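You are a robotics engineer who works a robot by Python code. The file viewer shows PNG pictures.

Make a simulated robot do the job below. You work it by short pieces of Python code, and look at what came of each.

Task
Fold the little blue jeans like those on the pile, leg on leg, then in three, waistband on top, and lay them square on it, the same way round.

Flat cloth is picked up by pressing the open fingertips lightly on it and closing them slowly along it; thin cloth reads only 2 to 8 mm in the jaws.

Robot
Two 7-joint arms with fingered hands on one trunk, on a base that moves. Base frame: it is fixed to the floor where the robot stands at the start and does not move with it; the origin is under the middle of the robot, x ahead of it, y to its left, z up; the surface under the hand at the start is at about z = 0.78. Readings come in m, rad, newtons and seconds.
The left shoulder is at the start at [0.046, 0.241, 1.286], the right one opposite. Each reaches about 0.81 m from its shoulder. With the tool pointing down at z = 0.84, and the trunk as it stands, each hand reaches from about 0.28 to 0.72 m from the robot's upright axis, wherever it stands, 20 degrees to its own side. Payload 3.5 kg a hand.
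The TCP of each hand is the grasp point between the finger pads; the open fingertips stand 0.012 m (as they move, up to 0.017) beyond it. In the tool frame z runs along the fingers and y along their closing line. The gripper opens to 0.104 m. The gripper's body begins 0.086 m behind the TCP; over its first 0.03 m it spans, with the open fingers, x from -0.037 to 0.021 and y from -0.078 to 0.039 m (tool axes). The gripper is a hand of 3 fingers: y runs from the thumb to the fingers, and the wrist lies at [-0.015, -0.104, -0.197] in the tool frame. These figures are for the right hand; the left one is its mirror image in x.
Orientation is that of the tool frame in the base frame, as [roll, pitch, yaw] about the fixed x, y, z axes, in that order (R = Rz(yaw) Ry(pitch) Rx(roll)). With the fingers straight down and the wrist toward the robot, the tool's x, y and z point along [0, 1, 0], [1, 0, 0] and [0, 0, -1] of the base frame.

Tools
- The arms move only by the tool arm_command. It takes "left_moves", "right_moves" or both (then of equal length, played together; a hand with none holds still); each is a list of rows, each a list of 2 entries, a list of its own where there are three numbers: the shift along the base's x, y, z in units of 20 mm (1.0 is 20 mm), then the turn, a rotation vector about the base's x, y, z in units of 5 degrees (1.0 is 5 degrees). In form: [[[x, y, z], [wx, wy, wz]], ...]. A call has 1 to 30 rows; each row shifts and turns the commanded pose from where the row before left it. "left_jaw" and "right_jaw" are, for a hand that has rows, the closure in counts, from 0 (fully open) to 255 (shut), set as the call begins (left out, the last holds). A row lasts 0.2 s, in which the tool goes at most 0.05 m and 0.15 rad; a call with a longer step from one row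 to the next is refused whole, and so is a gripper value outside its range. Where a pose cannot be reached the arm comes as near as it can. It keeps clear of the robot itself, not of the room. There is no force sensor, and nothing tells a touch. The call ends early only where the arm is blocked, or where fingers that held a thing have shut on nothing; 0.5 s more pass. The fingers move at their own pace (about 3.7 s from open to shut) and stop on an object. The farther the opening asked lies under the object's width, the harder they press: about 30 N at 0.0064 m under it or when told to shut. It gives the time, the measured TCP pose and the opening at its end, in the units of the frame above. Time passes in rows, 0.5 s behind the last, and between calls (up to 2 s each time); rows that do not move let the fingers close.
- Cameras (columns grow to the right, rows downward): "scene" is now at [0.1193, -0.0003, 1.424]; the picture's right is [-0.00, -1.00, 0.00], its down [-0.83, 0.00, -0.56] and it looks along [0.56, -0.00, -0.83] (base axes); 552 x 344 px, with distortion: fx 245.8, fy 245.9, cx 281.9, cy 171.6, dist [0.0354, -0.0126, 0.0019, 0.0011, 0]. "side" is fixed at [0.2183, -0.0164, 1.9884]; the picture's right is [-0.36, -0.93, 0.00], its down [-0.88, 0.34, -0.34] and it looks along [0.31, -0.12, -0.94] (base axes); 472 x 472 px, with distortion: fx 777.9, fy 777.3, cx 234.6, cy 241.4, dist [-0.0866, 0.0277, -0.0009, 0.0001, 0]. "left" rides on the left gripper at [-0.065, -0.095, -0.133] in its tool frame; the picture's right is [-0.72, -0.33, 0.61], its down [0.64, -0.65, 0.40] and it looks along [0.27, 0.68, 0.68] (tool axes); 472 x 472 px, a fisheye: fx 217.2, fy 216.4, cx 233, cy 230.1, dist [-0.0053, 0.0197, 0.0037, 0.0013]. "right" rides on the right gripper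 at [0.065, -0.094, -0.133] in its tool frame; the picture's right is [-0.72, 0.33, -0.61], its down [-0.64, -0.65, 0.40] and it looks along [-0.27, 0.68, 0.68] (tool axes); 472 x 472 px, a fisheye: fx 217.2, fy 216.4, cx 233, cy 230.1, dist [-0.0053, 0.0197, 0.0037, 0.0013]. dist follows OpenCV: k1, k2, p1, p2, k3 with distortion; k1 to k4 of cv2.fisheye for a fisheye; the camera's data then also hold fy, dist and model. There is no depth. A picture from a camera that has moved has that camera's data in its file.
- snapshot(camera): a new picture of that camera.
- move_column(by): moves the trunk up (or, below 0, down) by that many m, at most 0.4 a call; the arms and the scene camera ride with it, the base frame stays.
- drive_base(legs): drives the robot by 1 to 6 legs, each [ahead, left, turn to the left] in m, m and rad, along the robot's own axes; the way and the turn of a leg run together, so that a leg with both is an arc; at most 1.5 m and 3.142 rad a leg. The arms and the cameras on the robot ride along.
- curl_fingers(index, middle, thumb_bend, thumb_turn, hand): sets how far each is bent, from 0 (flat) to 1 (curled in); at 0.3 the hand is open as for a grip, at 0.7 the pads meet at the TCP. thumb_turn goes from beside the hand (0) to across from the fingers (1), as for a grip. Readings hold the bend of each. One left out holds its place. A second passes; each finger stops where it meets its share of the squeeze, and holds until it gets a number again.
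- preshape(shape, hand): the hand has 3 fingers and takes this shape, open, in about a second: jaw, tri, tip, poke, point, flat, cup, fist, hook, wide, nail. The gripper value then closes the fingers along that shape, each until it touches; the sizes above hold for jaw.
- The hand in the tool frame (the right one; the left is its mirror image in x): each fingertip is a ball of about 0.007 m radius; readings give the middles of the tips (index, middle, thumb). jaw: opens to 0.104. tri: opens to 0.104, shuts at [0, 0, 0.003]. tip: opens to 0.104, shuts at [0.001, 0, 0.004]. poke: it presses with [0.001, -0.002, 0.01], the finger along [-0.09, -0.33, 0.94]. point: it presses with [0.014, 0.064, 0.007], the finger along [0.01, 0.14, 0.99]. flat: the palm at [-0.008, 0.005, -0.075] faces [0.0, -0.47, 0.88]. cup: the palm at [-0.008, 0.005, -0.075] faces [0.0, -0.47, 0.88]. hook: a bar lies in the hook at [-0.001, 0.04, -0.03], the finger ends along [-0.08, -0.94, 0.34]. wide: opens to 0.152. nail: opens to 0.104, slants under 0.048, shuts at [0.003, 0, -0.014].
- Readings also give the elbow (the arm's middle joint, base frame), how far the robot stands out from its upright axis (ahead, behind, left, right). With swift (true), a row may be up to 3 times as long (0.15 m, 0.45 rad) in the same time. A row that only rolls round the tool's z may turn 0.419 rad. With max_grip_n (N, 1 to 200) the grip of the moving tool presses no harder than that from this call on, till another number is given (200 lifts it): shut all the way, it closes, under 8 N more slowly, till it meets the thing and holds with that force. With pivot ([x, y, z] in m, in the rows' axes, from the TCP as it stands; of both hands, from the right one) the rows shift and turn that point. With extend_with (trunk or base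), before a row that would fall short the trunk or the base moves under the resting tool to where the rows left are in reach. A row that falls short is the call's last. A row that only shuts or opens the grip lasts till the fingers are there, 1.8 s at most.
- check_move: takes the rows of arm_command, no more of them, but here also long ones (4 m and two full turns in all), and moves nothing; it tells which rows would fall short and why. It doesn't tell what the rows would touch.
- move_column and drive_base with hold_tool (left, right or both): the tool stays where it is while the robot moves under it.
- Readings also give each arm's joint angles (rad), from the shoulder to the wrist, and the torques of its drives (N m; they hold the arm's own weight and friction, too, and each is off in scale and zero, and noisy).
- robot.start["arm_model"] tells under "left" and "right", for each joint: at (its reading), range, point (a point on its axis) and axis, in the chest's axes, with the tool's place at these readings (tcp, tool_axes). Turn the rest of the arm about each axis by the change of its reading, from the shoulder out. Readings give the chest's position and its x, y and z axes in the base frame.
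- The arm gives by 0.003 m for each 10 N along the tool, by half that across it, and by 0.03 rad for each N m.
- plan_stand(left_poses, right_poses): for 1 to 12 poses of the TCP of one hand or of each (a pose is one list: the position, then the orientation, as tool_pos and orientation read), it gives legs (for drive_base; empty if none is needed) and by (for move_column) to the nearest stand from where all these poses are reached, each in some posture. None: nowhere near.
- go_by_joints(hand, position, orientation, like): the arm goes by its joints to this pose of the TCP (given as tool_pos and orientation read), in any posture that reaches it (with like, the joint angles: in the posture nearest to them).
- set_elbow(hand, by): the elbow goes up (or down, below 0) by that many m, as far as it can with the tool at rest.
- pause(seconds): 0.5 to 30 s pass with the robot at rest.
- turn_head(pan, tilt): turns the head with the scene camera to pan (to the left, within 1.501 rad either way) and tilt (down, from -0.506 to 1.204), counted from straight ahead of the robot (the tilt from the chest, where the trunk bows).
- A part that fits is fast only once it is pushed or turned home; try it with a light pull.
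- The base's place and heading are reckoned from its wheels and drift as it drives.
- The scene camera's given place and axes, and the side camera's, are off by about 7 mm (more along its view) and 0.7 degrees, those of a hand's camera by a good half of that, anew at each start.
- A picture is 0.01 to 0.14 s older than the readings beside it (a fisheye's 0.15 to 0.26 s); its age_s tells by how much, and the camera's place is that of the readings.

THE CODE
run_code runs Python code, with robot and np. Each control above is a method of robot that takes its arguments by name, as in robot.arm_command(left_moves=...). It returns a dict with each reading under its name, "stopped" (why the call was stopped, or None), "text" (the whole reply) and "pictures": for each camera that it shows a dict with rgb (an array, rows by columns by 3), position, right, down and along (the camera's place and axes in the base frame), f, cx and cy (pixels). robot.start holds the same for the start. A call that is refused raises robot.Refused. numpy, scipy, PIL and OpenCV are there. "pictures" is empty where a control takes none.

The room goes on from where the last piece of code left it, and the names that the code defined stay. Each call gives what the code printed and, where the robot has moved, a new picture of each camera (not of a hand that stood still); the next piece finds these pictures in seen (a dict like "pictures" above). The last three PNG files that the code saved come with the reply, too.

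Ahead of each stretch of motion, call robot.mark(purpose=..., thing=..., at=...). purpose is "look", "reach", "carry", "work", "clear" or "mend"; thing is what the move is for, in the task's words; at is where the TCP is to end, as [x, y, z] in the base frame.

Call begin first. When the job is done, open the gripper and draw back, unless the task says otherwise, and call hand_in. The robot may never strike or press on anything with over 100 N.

Request:
begin()

```text
The code runs in /workdir/runs/start0.
time: 0.0
left_tool_pos: [0.3863, 0.1362, 1.0241]
left_orientation: [-3.14, 0.0, 1.571]
left_grip_width: 0.1038
left_shape: jaw
left_bend: [0.3, 0.3, 0.3, 0.97]
left_fingertips: [[-0.0069, 0.0578, 0.0032], [0.0108, 0.0593, 0.0039], [0.0002, -0.0588, 0.0025]]
left_joint angles: [0.293, 0.023, -0.401, 2.416, -0.157, -2.011, 0.311]
left_joint torques: [6.48, -1.43, 0.73, 3.97, -0.07, 0.61, 0.04]
left_elbow: [0.138, 0.236, 0.997]
right_tool_pos: [0.3867, -0.2406, 1.0334]
right_orientation: [-3.141, 0.0, 1.571]
right_grip_width: 0.1035
right_shape: jaw
right_bend: [0.3, 0.3, 0.3, 0.97]
right_fingertips: [[0.0058, 0.0589, 0.0023], [-0.011, 0.0594, 0.0047], [0.0006, -0.0593, 0.0018]]
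right_joint angles: [0.267, 0.328, -0.08, 2.482, 0.281, -1.974, 0.333]
right_joint torques: [7.25, 2.64, 1.65, 3.39, -0.1, 0.49, 0.05]
right_elbow: [0.129, -0.336, 1.01]
trunk travel left (down, up): [-0.381, 0.373]
robot x, y, heading: [0.0021, 0.0011, -0.002]
stands out: [0.46, 0.24, 0.3, 0.4]
chest position: [0.0258, 0.0, 1.2871]
chest axes: [[0.9974, 0.0, -0.0718], [0.0, 1.0, 0.0], [0.0718, 0.0, 0.9974]]
head pan, tilt: [-0.003, 0.972]
at 0 s; pictures: scene, right, left, side
```

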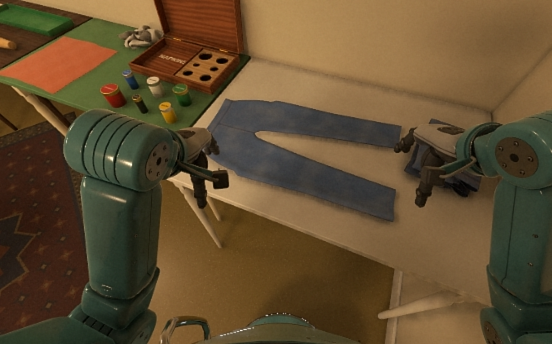

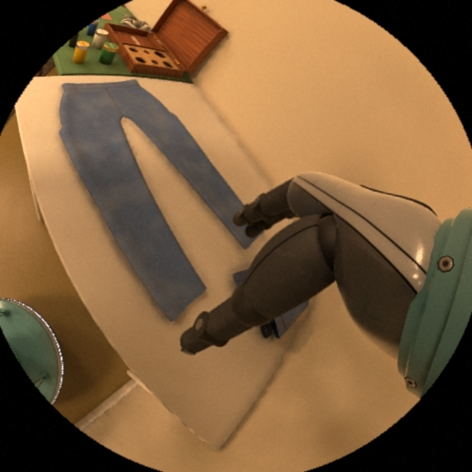

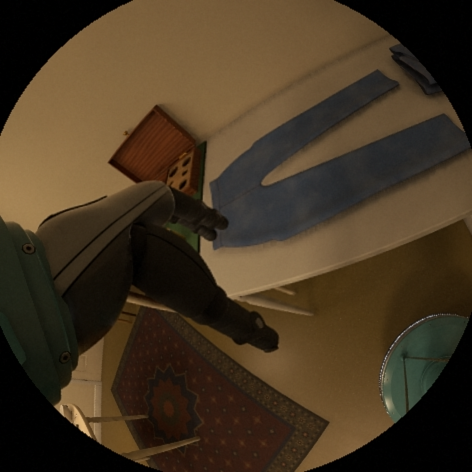

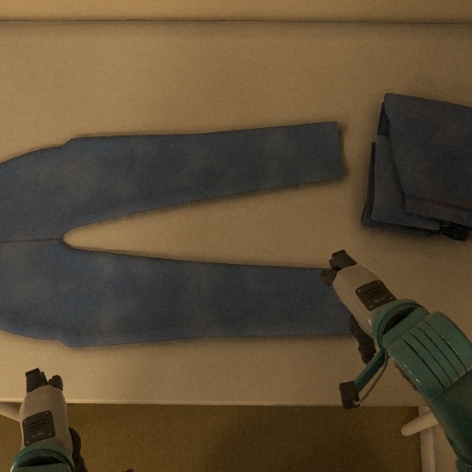

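```python
import numpy as np, cv2, os
from PIL import Image
print(robot.start.keys())
P=robot.start['pictures']
for k,v in P.items():
    print(k,{kk:(vv if kk!='rgb' else vv.shape) for kk,vv in v.items()})
def up(img,box=None,s=3,gain=1.0,name='a.png'):
    if box is not None:
        img=img[box[1]:box[3],box[0]:box[2]]
    im=cv2.resize(img,None,fx=s,fy=s,interpolation=cv2.INTER_CUBIC).astype(float)
    im=255*(np.clip(im*gain/255,0,1))**0.8
    Image.fromarray(im.astype(np.uint8)).save(name)
up(P['scene']['rgb'],s=2.5,gain=1.3,name='scene.png')
up(P['side']['rgb'],s=2.5,gain=1.6,name='side.png')
up(P['side']['rgb'],box=(330,70,472,270),s=6,gain=2.2,name='pile.png')
print(robot.start['arm_model'])
```

```text
dict_keys(['stopped', 'text', 'time', 'left_tool_pos', 'left_orientation', 'left_grip_width', 'left_shape', 'left_bend', 'left_fingertips', 'left_joint angles', 'left_joint torques', 'left_elbow', 'right_tool_pos', 'right_orientation', 'right_grip_width', 'right_shape', 'right_bend', 'right_fingertips', 'right_joint angles', 'right_joint torques', 'right_elbow', 'trunk travel left (down, up)', 'robot x, y, heading', 'stands out', 'chest position', 'chest axes', 'head pan, tilt', 'pictures', 'arm_model'])
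scene {'position': array([ 1.193e-01, -3.000e-04,  1.424e+00]), 'right': array([-0.004, -1.   ,  0.   ]), 'down': array([-0.8262,  0.0033, -0.5634]), 'along': array([ 0.5634, -0.0023, -0.8262]), 'f': 245.8, 'cx': 281.9, 'cy': 171.6, 'fy': 245.9, 'dist': array([ 0.0354, -0.0126,  0.0019,  0.0011,  0.    ]), 'model': 'radial', 'age_s': 0.104, 'rgb': (344, 552, 3)}
right {'position': array([ 0.2922, -0.1751,  1.1664]), 'right': array([ 0.3262, -0.7187,  0.6142]), 'down': array([-0.6531, -0.641 , -0.4033]), 'along': array([ 0.6835, -0.2696, -0.6783]), 'f': 217.2, 'cx': 233.0, 'cy': 230.1, 'fy': 216.4, 'dist': array([-0.0053,  0.0197,  0.0037,  0.0013]), 'model': 'fisheye', 'age_s': 0.24, 'rgb': (472, 472, 3)}
left {'position': array([0.2919, 0.0703, 1.1575]), 'right': array([-0.3274, -0.7187, -0.6135]), 'down': array([-0.6522,  0.6417, -0.4036]), 'along': array([ 0.6837,  0.268 , -0.6788]), 'f': 217.2, 'cx': 233.0, 'cy': 230.1, 'fy': 216.4, 'dist': array([-0.0053,  0.0197,  0.0037,  0.0013]), 'model': 'fisheye', 'age_s': 0.208, 'rgb': (472, 472, 3)}
side {'position': array([ 0.2183, -0.0164,  1.9884]), 'right': array([-0.3641, -0.9314,  0.    ]), 'down': array([-0.8772,  0.3429, -0.3361]), 'along': array([ 0.313 , -0.1224, -0.9418]), 'f': 777.9, 'cx': 234.6, 'cy': 241.4, 'fy': 777.3, 'dist': array([-0.0866,  0.0277, -0.0009,  0.0001,  0.    ]), 'model': 'radial', 'age_s': 0.118, 'rgb': (472, 472, 3)}
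{'left': {'at': [0.29374, 0.02286, -0.40177, 2.41536, -0.15743, -2.01027, 0.3098], 'range': [[-1.15192, 2.96706], [-0.40143, 2.56563], [-2.56563, 2.56563], [0.03491, 2.51327], [-2.86234, 2.86234], [-2.00713, 2.00713], [-3.00197, 3.00197]], 'point': [[0.02, 0.1735, 0.0], [0.02, 0.2405, 0.0], [0.0462, 0.2426, -0.0866], [0.1327, 0.2362, -0.2812], [0.1902, 0.2036, -0.2149], [0.2603, 0.1512, -0.047], [0.2964, 0.1512, -0.0885]], 'axis': [[0.0, -1.0, 0.0], [0.9572, 0.0, 0.2896], [-0.2895, -0.0228, 0.9569], [-0.3683, -0.9201, -0.1334], [-0.3702, 0.2767, -0.8868], [-0.23, -0.9522, -0.2011], [-0.6569, -0.0006, 0.754]], 'slides': [False, False, False, False, False, False, False], 'tcp': [0.3784, 0.1362, -0.2364], 'tool_axes': [[0.0001, 1.0, 0.0009], [0.9975, -0.0002, 0.0709], [0.0709, 0.0008, -0.9975]]}, 'right': {'at': [0.26686, 0.32812, -0.08011, 2.48186, 0.2803, -1.97484, 0.33266], 'range': [[-1.15192, 2.96706], [-0.40143, 2.56563], [-2.56563, 2.56563], [0.03491, 2.51327], [-2.86234, 2.86234], [-2.00713, 2.00713], [-3.00197, 3.00197]], 'point': [[0.02, -0.1735, 0.0], [0.02, -0.2405, 0.0], [0.0426, -0.2697, -0.0826], [0.1231, -0.3355, -0.2686], [0.1848, -0.3127, -0.202], [0.2598, -0.2557, -0.0378], [0.296, -0.2557, -0.0792]], 'axis': [[0.0, -1.0, 0.0], [-0.9646, 0.0, -0.2638], [0.2497, -0.3223, -0.9131], [-0.0076, -0.9436, 0.331], [0.3962, 0.3011, 0.8674], [0.2467, -0.9449, 0.2153], [0.6574, 0.0, -0.7535]], 'slides': [False, False, False, False, False, False, False], 'tcp': [0.3781, -0.2406, -0.227], 'tool_axes': [[-0.0007, 1.0, -0.0006], [0.9974, 0.0007, 0.0716], [0.0716, -0.0005, -0.9974]]}}
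at 0 s; pictures: scene.png, side.png, pile.png
```

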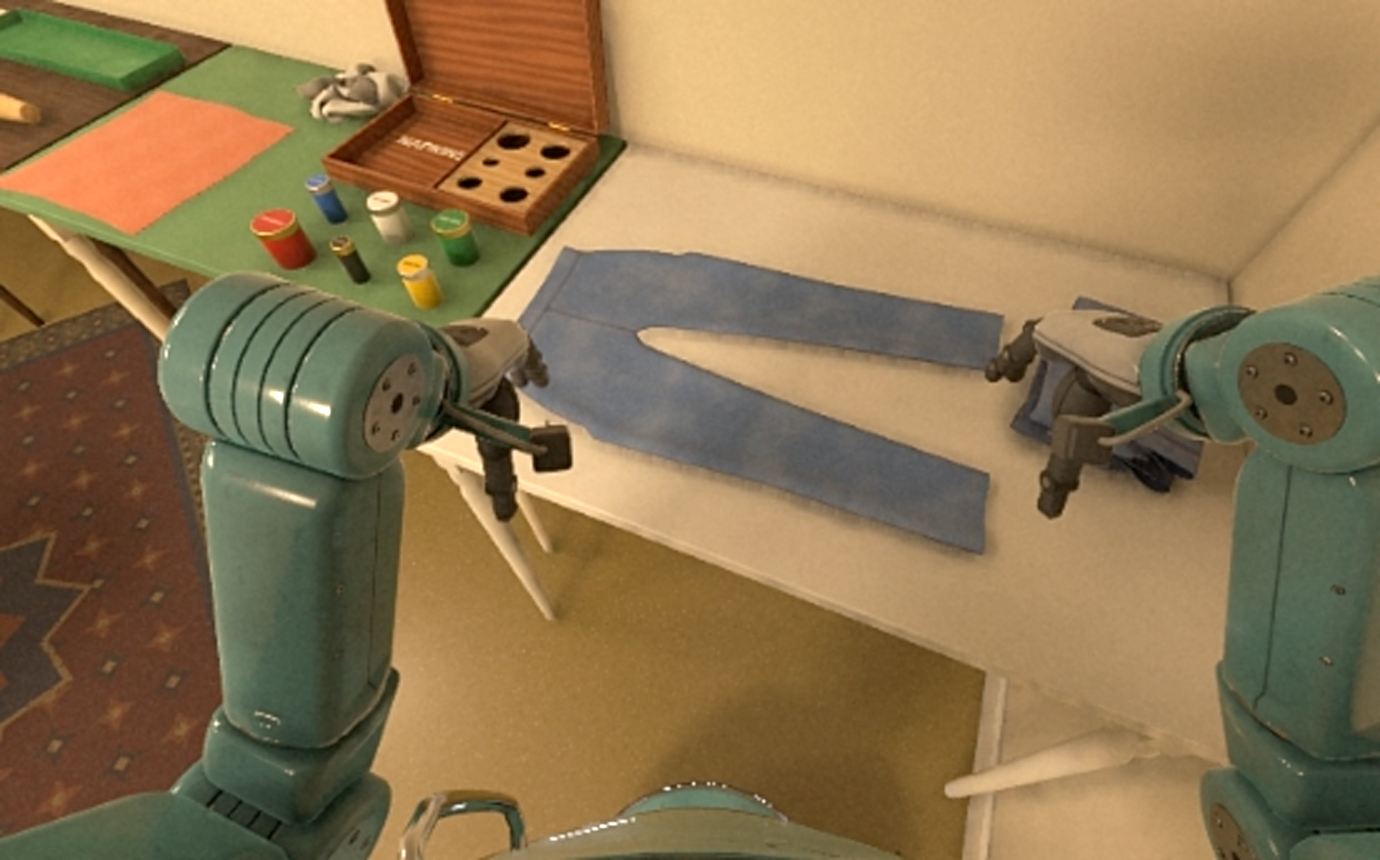

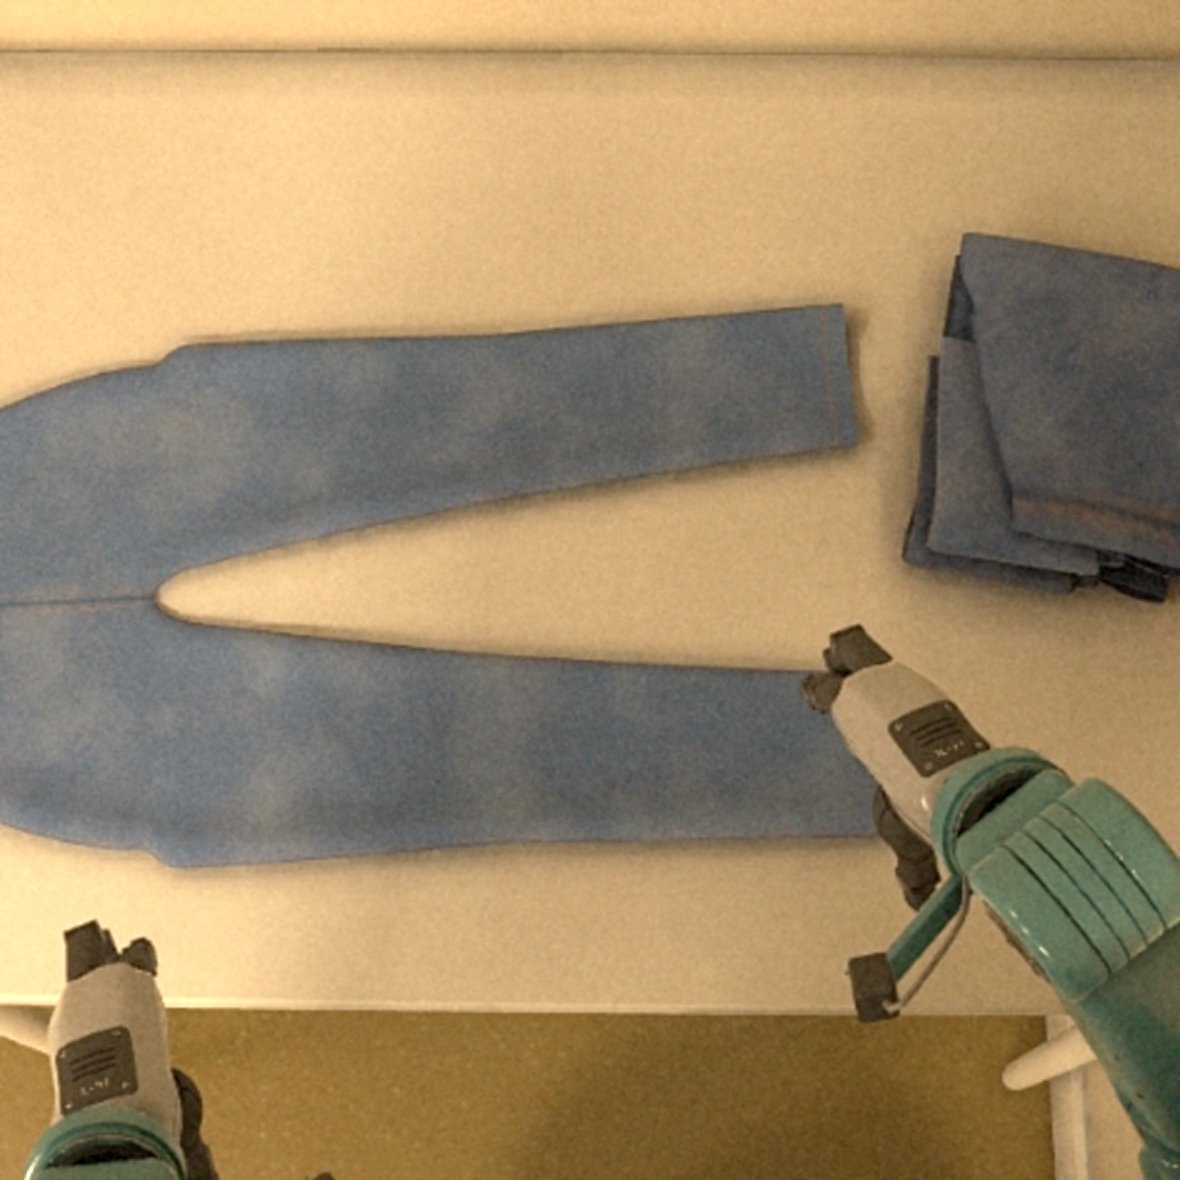

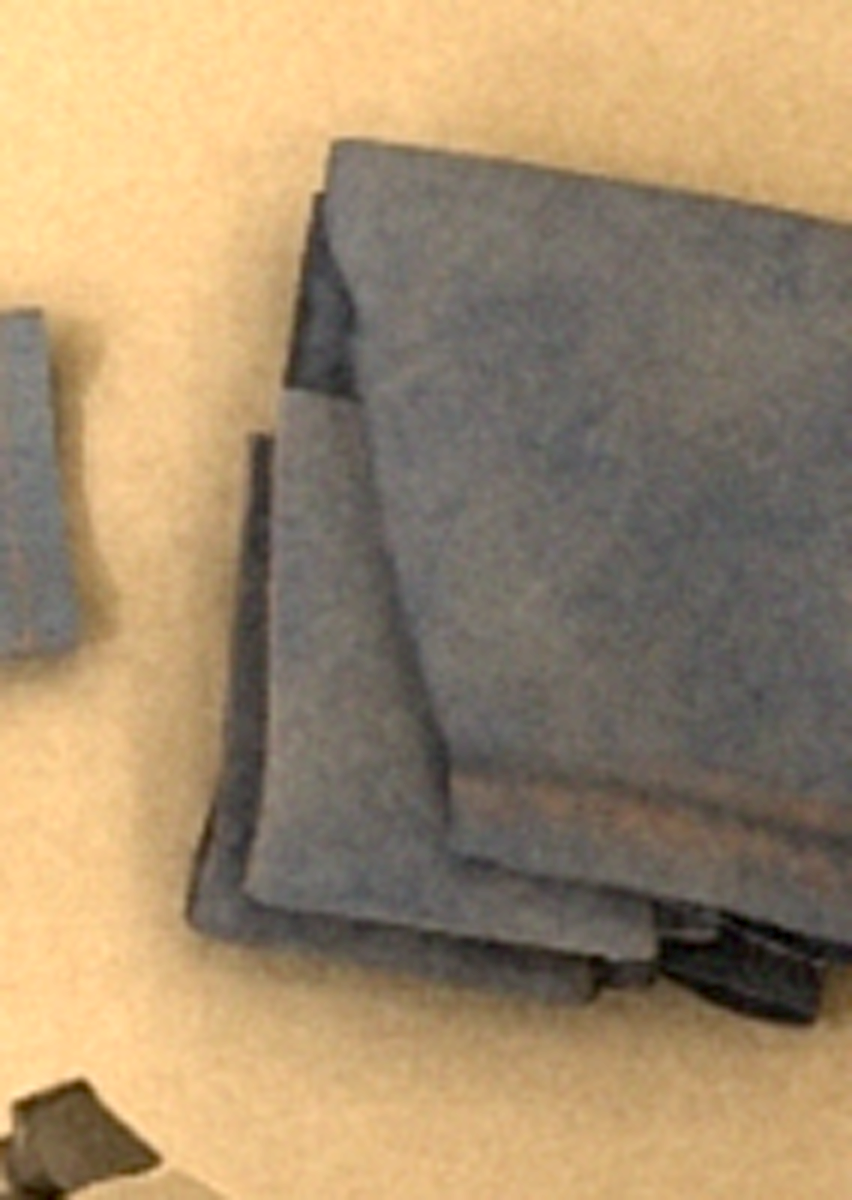

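```python
def proj(cam,X):
    X=np.asarray(X,float); sh=X.shape[:-1]; X=X.reshape(-1,3)
    R=np.array([cam['right'],cam['down'],cam['along']])
    c=(X-cam['position'])@R.T
    K=np.array([[cam['f'],0,cam['cx']],[0,cam['fy'],cam['cy']],[0,0,1]])
    d=np.array(cam['dist'],float)
    if cam['model']=='fisheye':
        r=np.hypot(c[:,0],c[:,1]); th=np.arctan2(r,c[:,2])
        td=th*(1+d[0]*th**2+d[1]*th**4+d[2]*th**6+d[3]*th**8)
        x=c[:,0]/np.maximum(r,1e-9)*td; y=c[:,1]/np.maximum(r,1e-9)*td
    else:
        x0=c[:,0]/c[:,2]; y0=c[:,1]/c[:,2]; r2=x0**2+y0**2
        k=1+d[0]*r2+d[1]*r2**2+d[4]*r2**3
        x=x0*k+2*d[2]*x0*y0+d[3]*(r2+2*x0**2); y=y0*k+d[2]*(r2+2*y0**2)+2*d[3]*x0*y0
        bad=(c[:,2]<=0.02)|(r2>2.6); x[bad]=-99; y[bad]=-99
    return np.stack([x*K[0,0]+K[0,2],y*K[1,1]+K[1,2]],-1).reshape(sh+(2,))
def ray(cam,px):
    K=np.array([[cam['f'],0,cam['cx']],[0,cam['fy'],cam['cy']],[0,0,1]])
    d=np.array(cam['dist'],float)
    if cam['model']=='fisheye':
        x=(px[0]-K[0,2])/K[0,0]; y=(px[1]-K[1,2])/K[1,1]; td=np.hypot(x,y); th=td
        for i in range(30):
            th=td/(1+d[0]*th**2+d[1]*th**4+d[2]*th**6+d[3]*th**8)
        c=np.array([x/td*np.sin(th),y/td*np.sin(th),np.cos(th)])
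    else:
        p=cv2.undistortPoints(np.array([[px]],float),K,d)[0,0]; c=np.array([p[0],p[1],1.])
    R=np.array([cam['right'],cam['down'],cam['along']])
    v=c@R
    return v/np.linalg.norm(v)
def hit(cam,px,z=0.78):
    v=ray(cam,px); p=np.array(cam['position']); return p+v*(z-p[2])/v[2]
def tri(obs):
    A=np.zeros((3,3)); b=np.zeros(3)
    for cam,px in obs:
        v=ray(cam,px); M=np.eye(3)-np.outer(v,v); A+=M; b+=M@cam['position']
    X=np.linalg.solve(A,b)
    return X,[np.round(proj(c,X)-np.array(p),1) for c,p in obs]
U=np.array([-0.3641,-0.9314,0]); V=np.array([0.9314,-0.3641,0]); Z=np.array([0,0,1.])
def W(u,v,z=0.78): return u*U+v*V+z*Z
def T(p): p=np.asarray(p); return np.array([p@U,p@V,p[2]])
def top(cam,ur=(-0.45,0.65),vr=(0.3,0.95),z=0.78,res=0.001,gain=1.5,name='top.png',grid=0.05,marks=None):
    us=np.arange(ur[0],ur[1],res); vs=np.arange(vr[1],vr[0],-res)
    uu,vv=np.meshgrid(us,vs)
    X=uu[...,None]*U+vv[...,None]*V+z*Z
    p=proj(cam,X).astype(np.float32)
    im=cv2.remap(cam['rgb'],p[...,0],p[...,1],cv2.INTER_CUBIC).astype(float)
    im=(255*(np.clip(im*gain/255,0,1))**0.8).astype(np.uint8)
    im=np.ascontiguousarray(im)
    if grid:
        ov=im.copy()
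        for u in np.arange(np.ceil(ur[0]/grid)*grid,ur[1],grid):
            x=int(round((u-ur[0])/res)); cv2.line(ov,(x,0),(x,im.shape[0]),(255,255,255),1); cv2.putText(im,'%.2f'%u,(x+2,12),0,0.4,(255,0,0),1); cv2.putText(ov,'%.2f'%u,(x+2,12),0,0.4,(255,0,0),1)
        for v in np.arange(np.ceil(vr[0]/grid)*grid,vr[1],grid):
            y=int(round((vr[1]-v)/res)); cv2.line(ov,(0,y),(im.shape[1],y),(255,255,255),1); cv2.putText(im,'%.2f'%v,(2,y-2),0,0.4,(255,0,0),1); cv2.putText(ov,'%.2f'%v,(2,y-2),0,0.4,(255,0,0),1)
        im=cv2.addWeighted(im,0.7,ov,0.3,0)
    if marks is not None:
        for m in marks:
            cv2.circle(im,(int((m[0]-ur[0])/res),int((vr[1]-m[1])/res)),4,(255,0,0),1)
    if name: Image.fromarray(im).save(name)
    return im
top(P['scene'],name='t1.png',res=0.0008);top(P['side'],name='t2.png',res=0.0008);top(P['right'],name='t3.png',gain=1.1,res=0.0008)
```

```text
at 0 s; pictures: t1.png, t2.png, t3.png
```

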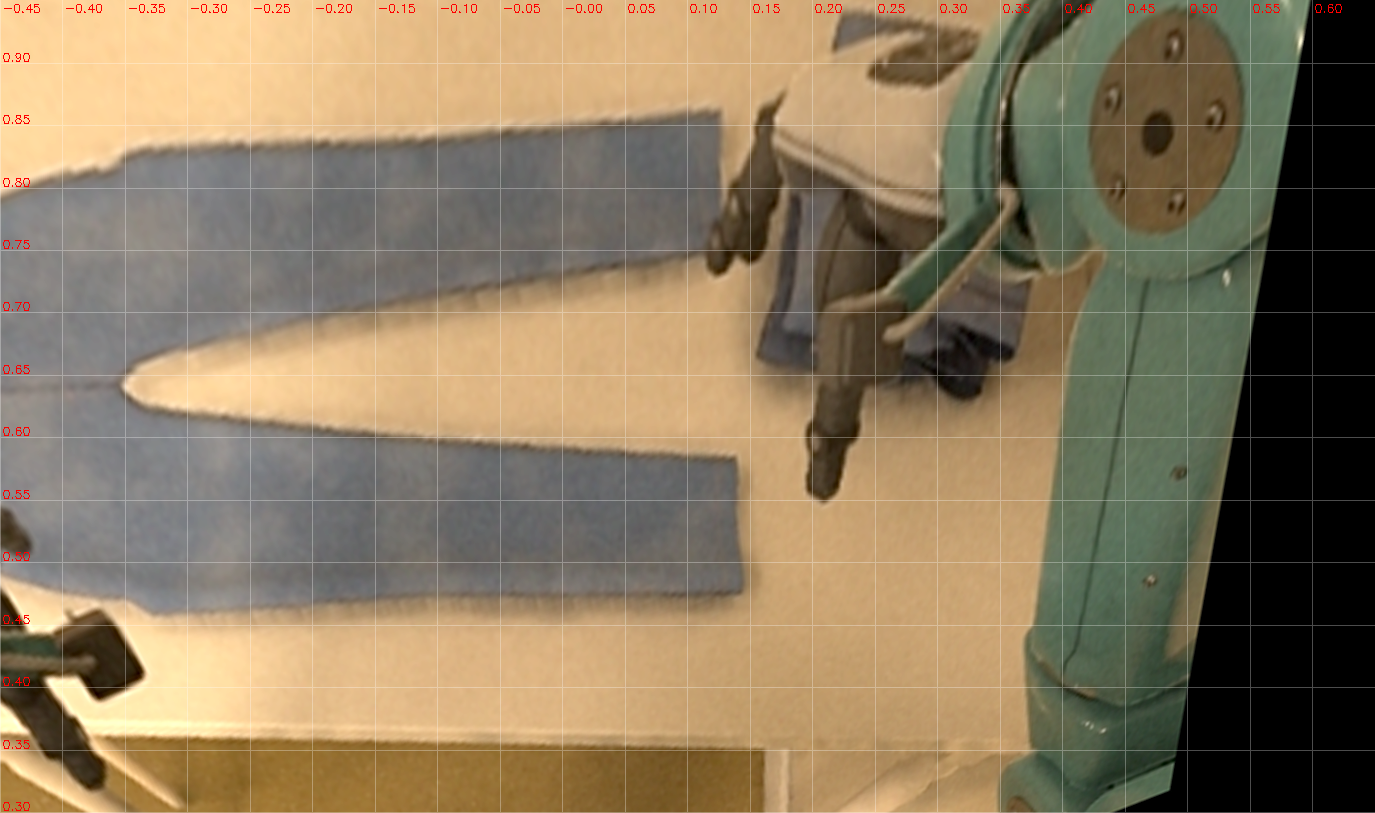

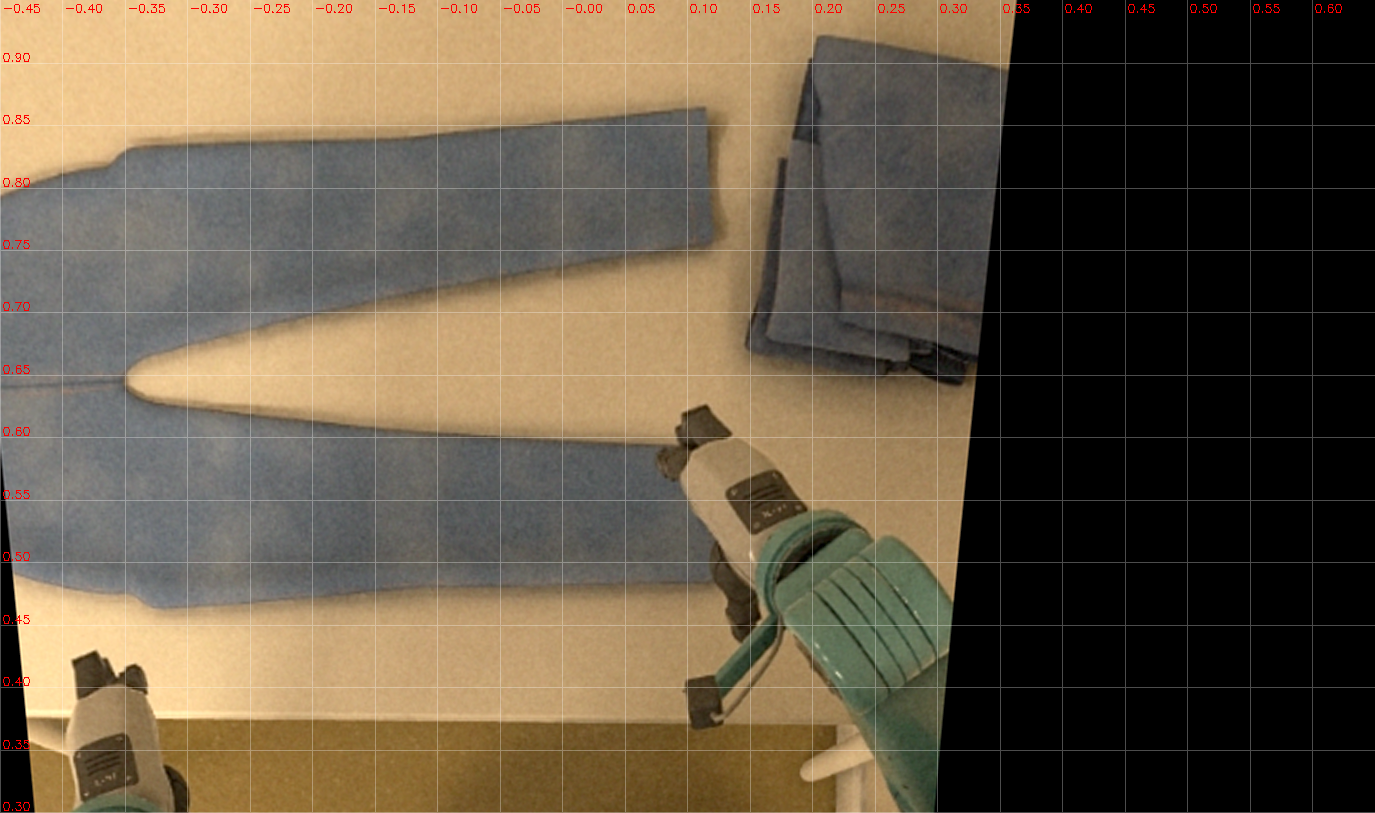

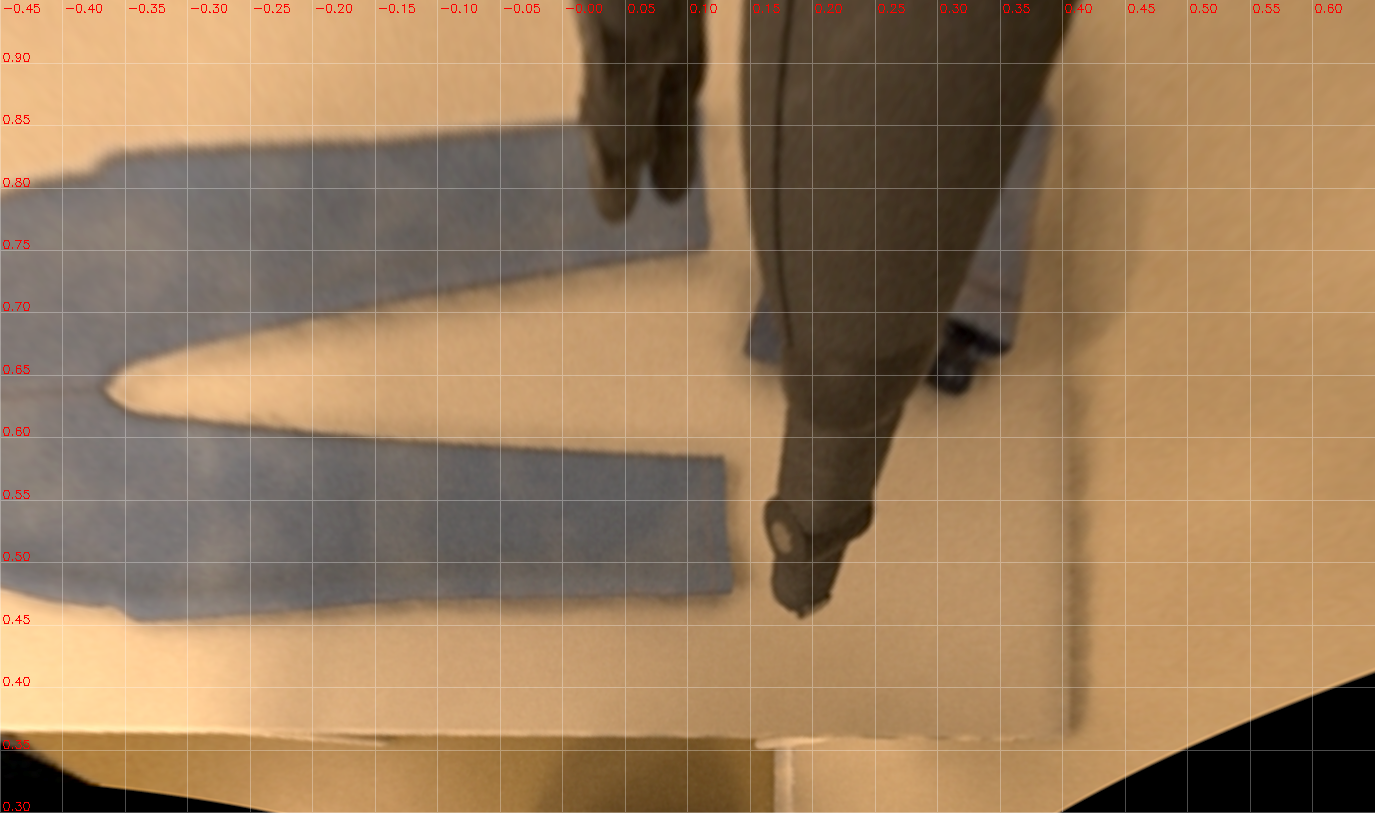

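```python
kw=dict(ur=(-0.7,0.5),vr=(0.3,1.15),res=0.0009)
top(P['scene'],name='t1.png',**kw);top(P['left'],name='t2.png',gain=1.8,**kw);top(P['right'],name='t3.png',gain=1.1,**kw)
```

```text
at 0 s; pictures: t1.png, t2.png, t3.png
```

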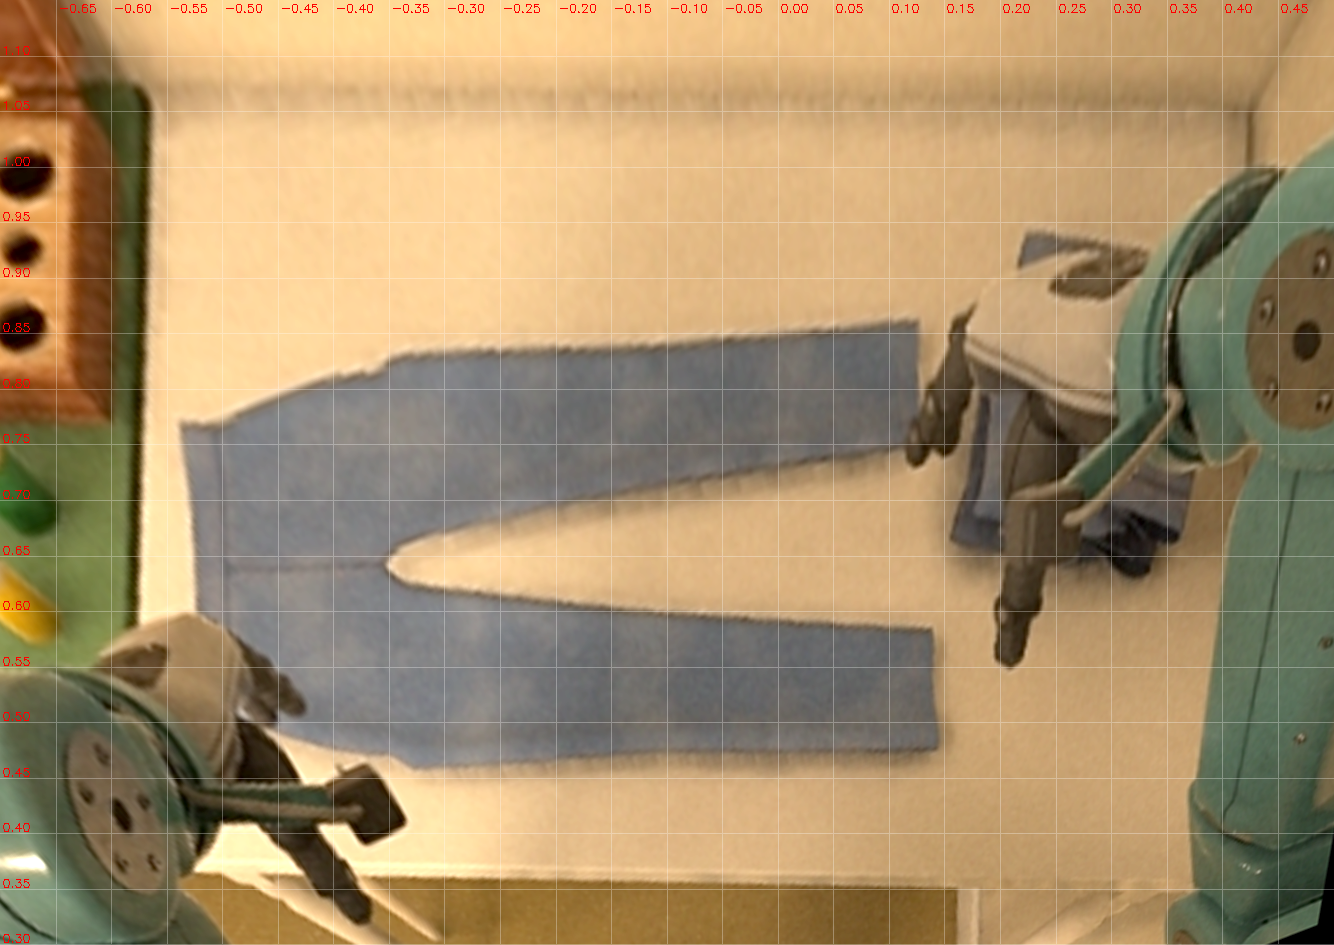

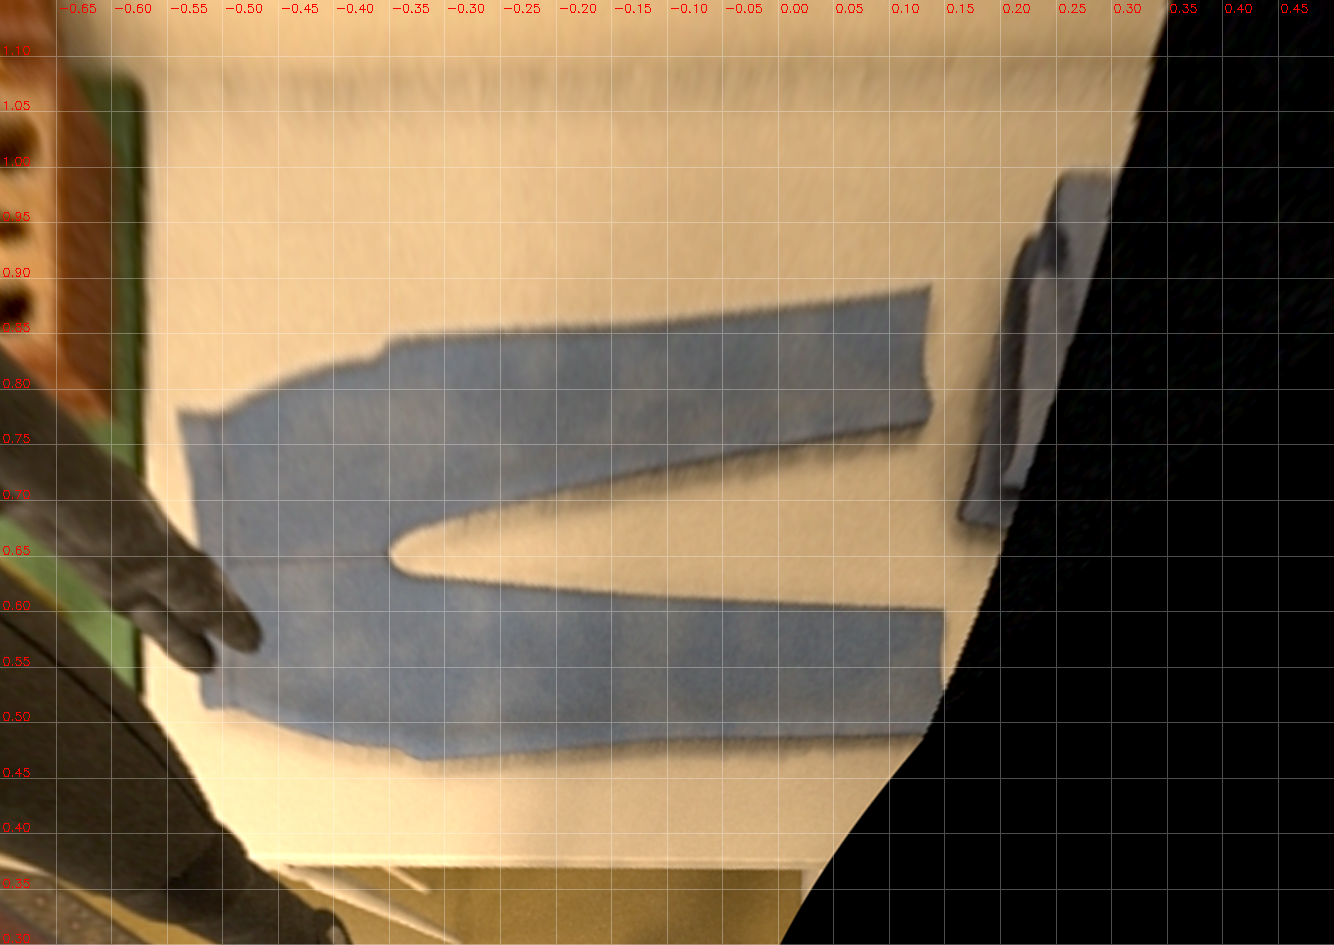

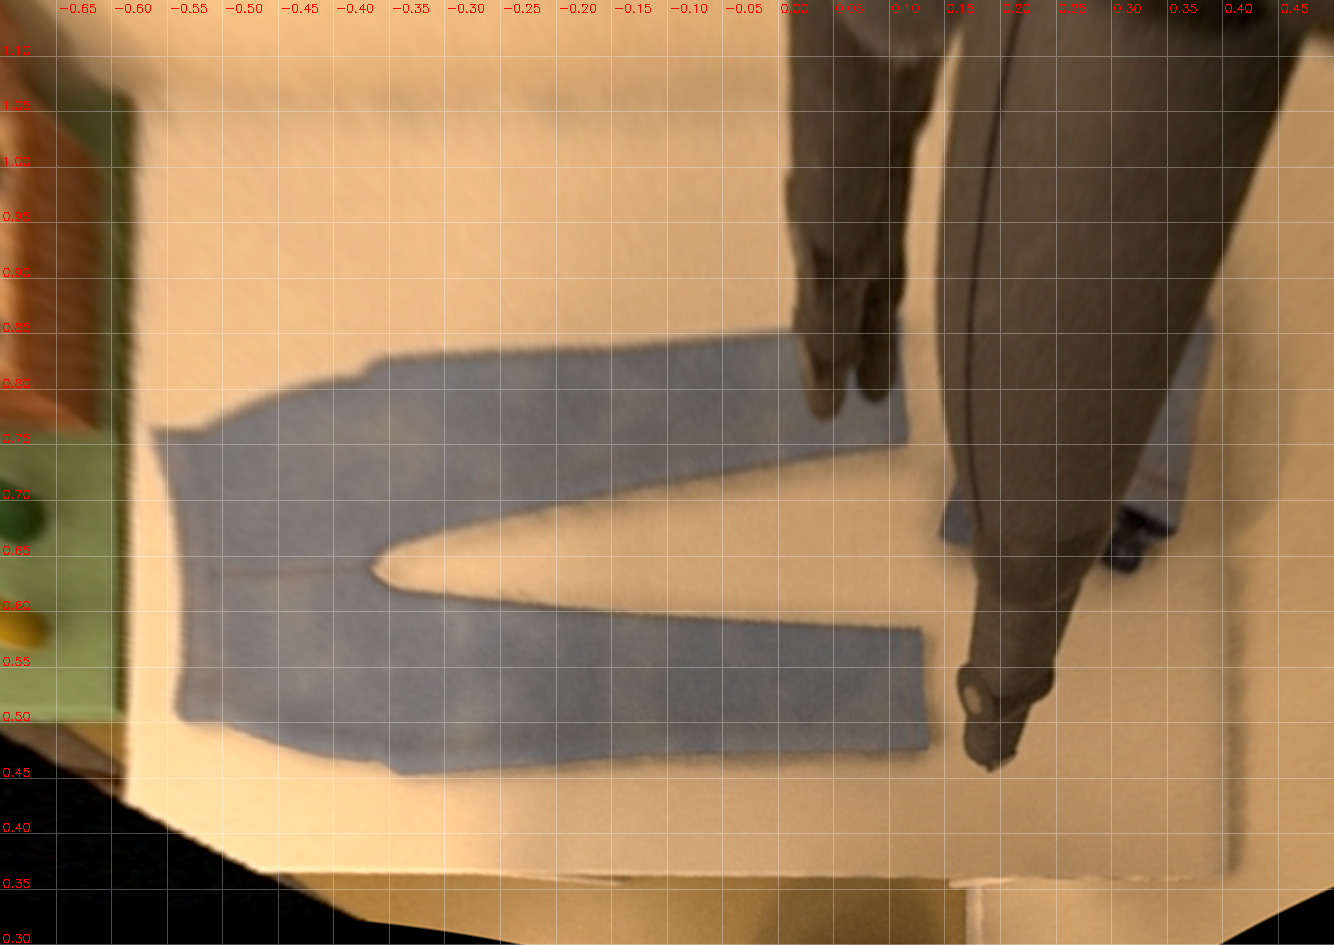

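```python
from scipy.spatial.transform import Rotation as Rot
from scipy.optimize import least_squares
AM=robot.start['arm_model']
def fk(hand,q):
    m=AM[hand]; R=np.eye(3); t=np.zeros(3); pts=[]
    for i in range(7):
        p=np.array(m['point'][i]); a=np.array(m['axis'][i]); a=a/np.linalg.norm(a)
        pts.append(R@p+t)
        Ri=Rot.from_rotvec(a*(q[i]-m['at'][i])).as_matrix()
        t=R@(p-Ri@p)+t; R=R@Ri
    return R@np.array(m['tcp'])+t, R@np.array(m['tool_axes']).T, np.array(pts)
S=robot.start
Rc=np.array(S['chest axes']).T; pc=np.array(S['chest position'])
for h in ('left','right'):
    p,R,pts=fk(h,S[h+'_joint angles']); print(Rc@p+pc,S[h+'_tool_pos'],np.round(pts@Rc.T+pc,3))
def pix_from_top(cam,u,v,z=0.78): return proj(cam,W(u,v,z))
feats={'crotch':{'scene':(-0.352,0.641),'side':(-0.350,0.645),'left':(-0.350,0.652),'right':(-0.366,0.638)},
'nearhem_in':{'scene':(0.139,0.584),'left':(0.149,0.601),'right':(0.129,0.585)},
'farhem_out':{'scene':(0.126,0.862),'side':(0.115,0.865),'left':(0.137,0.892)},
'pile_top_farleft':{'scene':(0.222,0.942),'side':(0.204,0.921),'left':(0.252,0.995)},
'pile_nearleft':{'scene':(0.155,0.663),'side':(0.146,0.672),'left':(0.162,0.683),'right':(0.144,0.667)},
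'waist_far':{'scene':(-0.538,0.769),'left':(-0.541,0.781),'right':(-0.566,0.765)}}
for n,f in feats.items():
    X,e=tri([(P[c],pix_from_top(P[c],*uv)) for c,uv in f.items()]); print(n,np.round(T(X),4),e)
for px in [(553/2.5,617/2.5),(550/2.5,550/2.5),(945/2.5,790/2.5),(990/2.5,680/2.5),(968/2.5,850/2.5)]:
    print(np.round(T(hit(P['scene'],px,0)),3))
def Rtool(yaw_deg,tilt_deg=0,roll_deg=0):
    # yaw: heading of tool y in the table frame (0 = +v, positive to the left); tilt: fingers point toward tool y heading
    a=np.radians(yaw_deg); h=np.cos(a)*V-np.sin(a)*U; h/=np.linalg.norm(h); l=np.cross(Z,h)
    R=np.stack([l,h,-Z],1)
    return Rot.from_rotvec(h*np.radians(roll_deg)).as_matrix()@Rot.from_rotvec(-l*np.radians(tilt_deg)).as_matrix()@R
def pose(u,v,z,yaw=0,tilt=0): return list(W(u,v,z))+list(Rot.from_matrix(Rtool(yaw,tilt)).as_euler('xyz'))
print(Rtool(0,30))
r=robot.plan_stand(left_poses=[pose(-0.5,0.76,0.79),pose(-0.5,0.51,0.8)],right_poses=[pose(0.1,0.85,0.79),pose(0.11,0.48,0.8),pose(0.27,0.68,0.84,-10,30)])
print(r)
up(P['left']['rgb'],s=2.2,gain=1.8,name='l.png');up(P['right']['rgb'],s=2.2,gain=1.2,name='r.png')
```

```text
[0.38596274 0.13637869 1.0239996 ] [0.3863, 0.1362, 1.0241] [[0.046 0.174 1.286]
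 [0.046 0.24  1.286]
 [0.066 0.243 1.197]
 [0.138 0.236 0.997]
 [0.2   0.204 1.059]
 [0.282 0.151 1.221]
 [0.315 0.151 1.177]]
[ 0.38676269 -0.24038332  1.03370888] [0.3867, -0.2406, 1.0334] [[ 0.046 -0.174  1.286]
 [ 0.046 -0.24   1.286]
 [ 0.062 -0.27   1.202]
 [ 0.129 -0.335  1.01 ]
 [ 0.196 -0.313  1.072]
 [ 0.282 -0.256  1.231]
 [ 0.315 -0.256  1.187]]
crotch [-0.3455  0.6319  0.7963] [array([ 0.2, -0.9]), array([0.1, 4.2]), array([-0.9,  1.3]), array([2.5, 0.5])]
nearhem_in [0.1271 0.5697 0.8061] [array([-1.4, -1.8]), array([2.1, 1.7]), array([1.3, 0.8])]
farhem_out [0.1176 0.8509 0.799 ] [array([-0.7, -2.4]), array([3.2, 2. ]), array([0.5, 1.4])]
pile_top_farleft [0.1978 0.8915 0.8269] [array([-1.4, -2.3]), array([2.5, 1. ]), array([1.5, 1. ])]
pile_nearleft [0.1467 0.6621 0.7912] [array([-1.4, -2.6]), array([1.8, 3.2]), array([0.3, 2.3]), array([2.4, 0.8])]
waist_far [-0.5041  0.7246  0.82  ] [array([0.3, 0.8]), array([-0.5,  0.3]), array([ 0.8, -0.4])]
[-0.531  0.401  0.   ]
[-0.619  0.543  0.   ]
[0.361 0.383 0.   ]
[0.421 0.626 0.   ]
[0.415 0.301 0.   ]
[[ 3.64086389e-01  8.06585907e-01  4.65682591e-01]
 [ 9.31365182e-01 -3.15308062e-01 -1.82043194e-01]
 [-1.01396677e-18  5.00000000e-01 -8.66025404e-01]]
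{'stopped': None, 'text': 'legs: [[0.3, 0.15, 0.0]]\nby: -0.1', 'legs': [[0.3, 0.15, 0.0]], 'by': -0.1, 'pictures': {}}
at 0 s; pictures: scene, side, l.png, r.png
```

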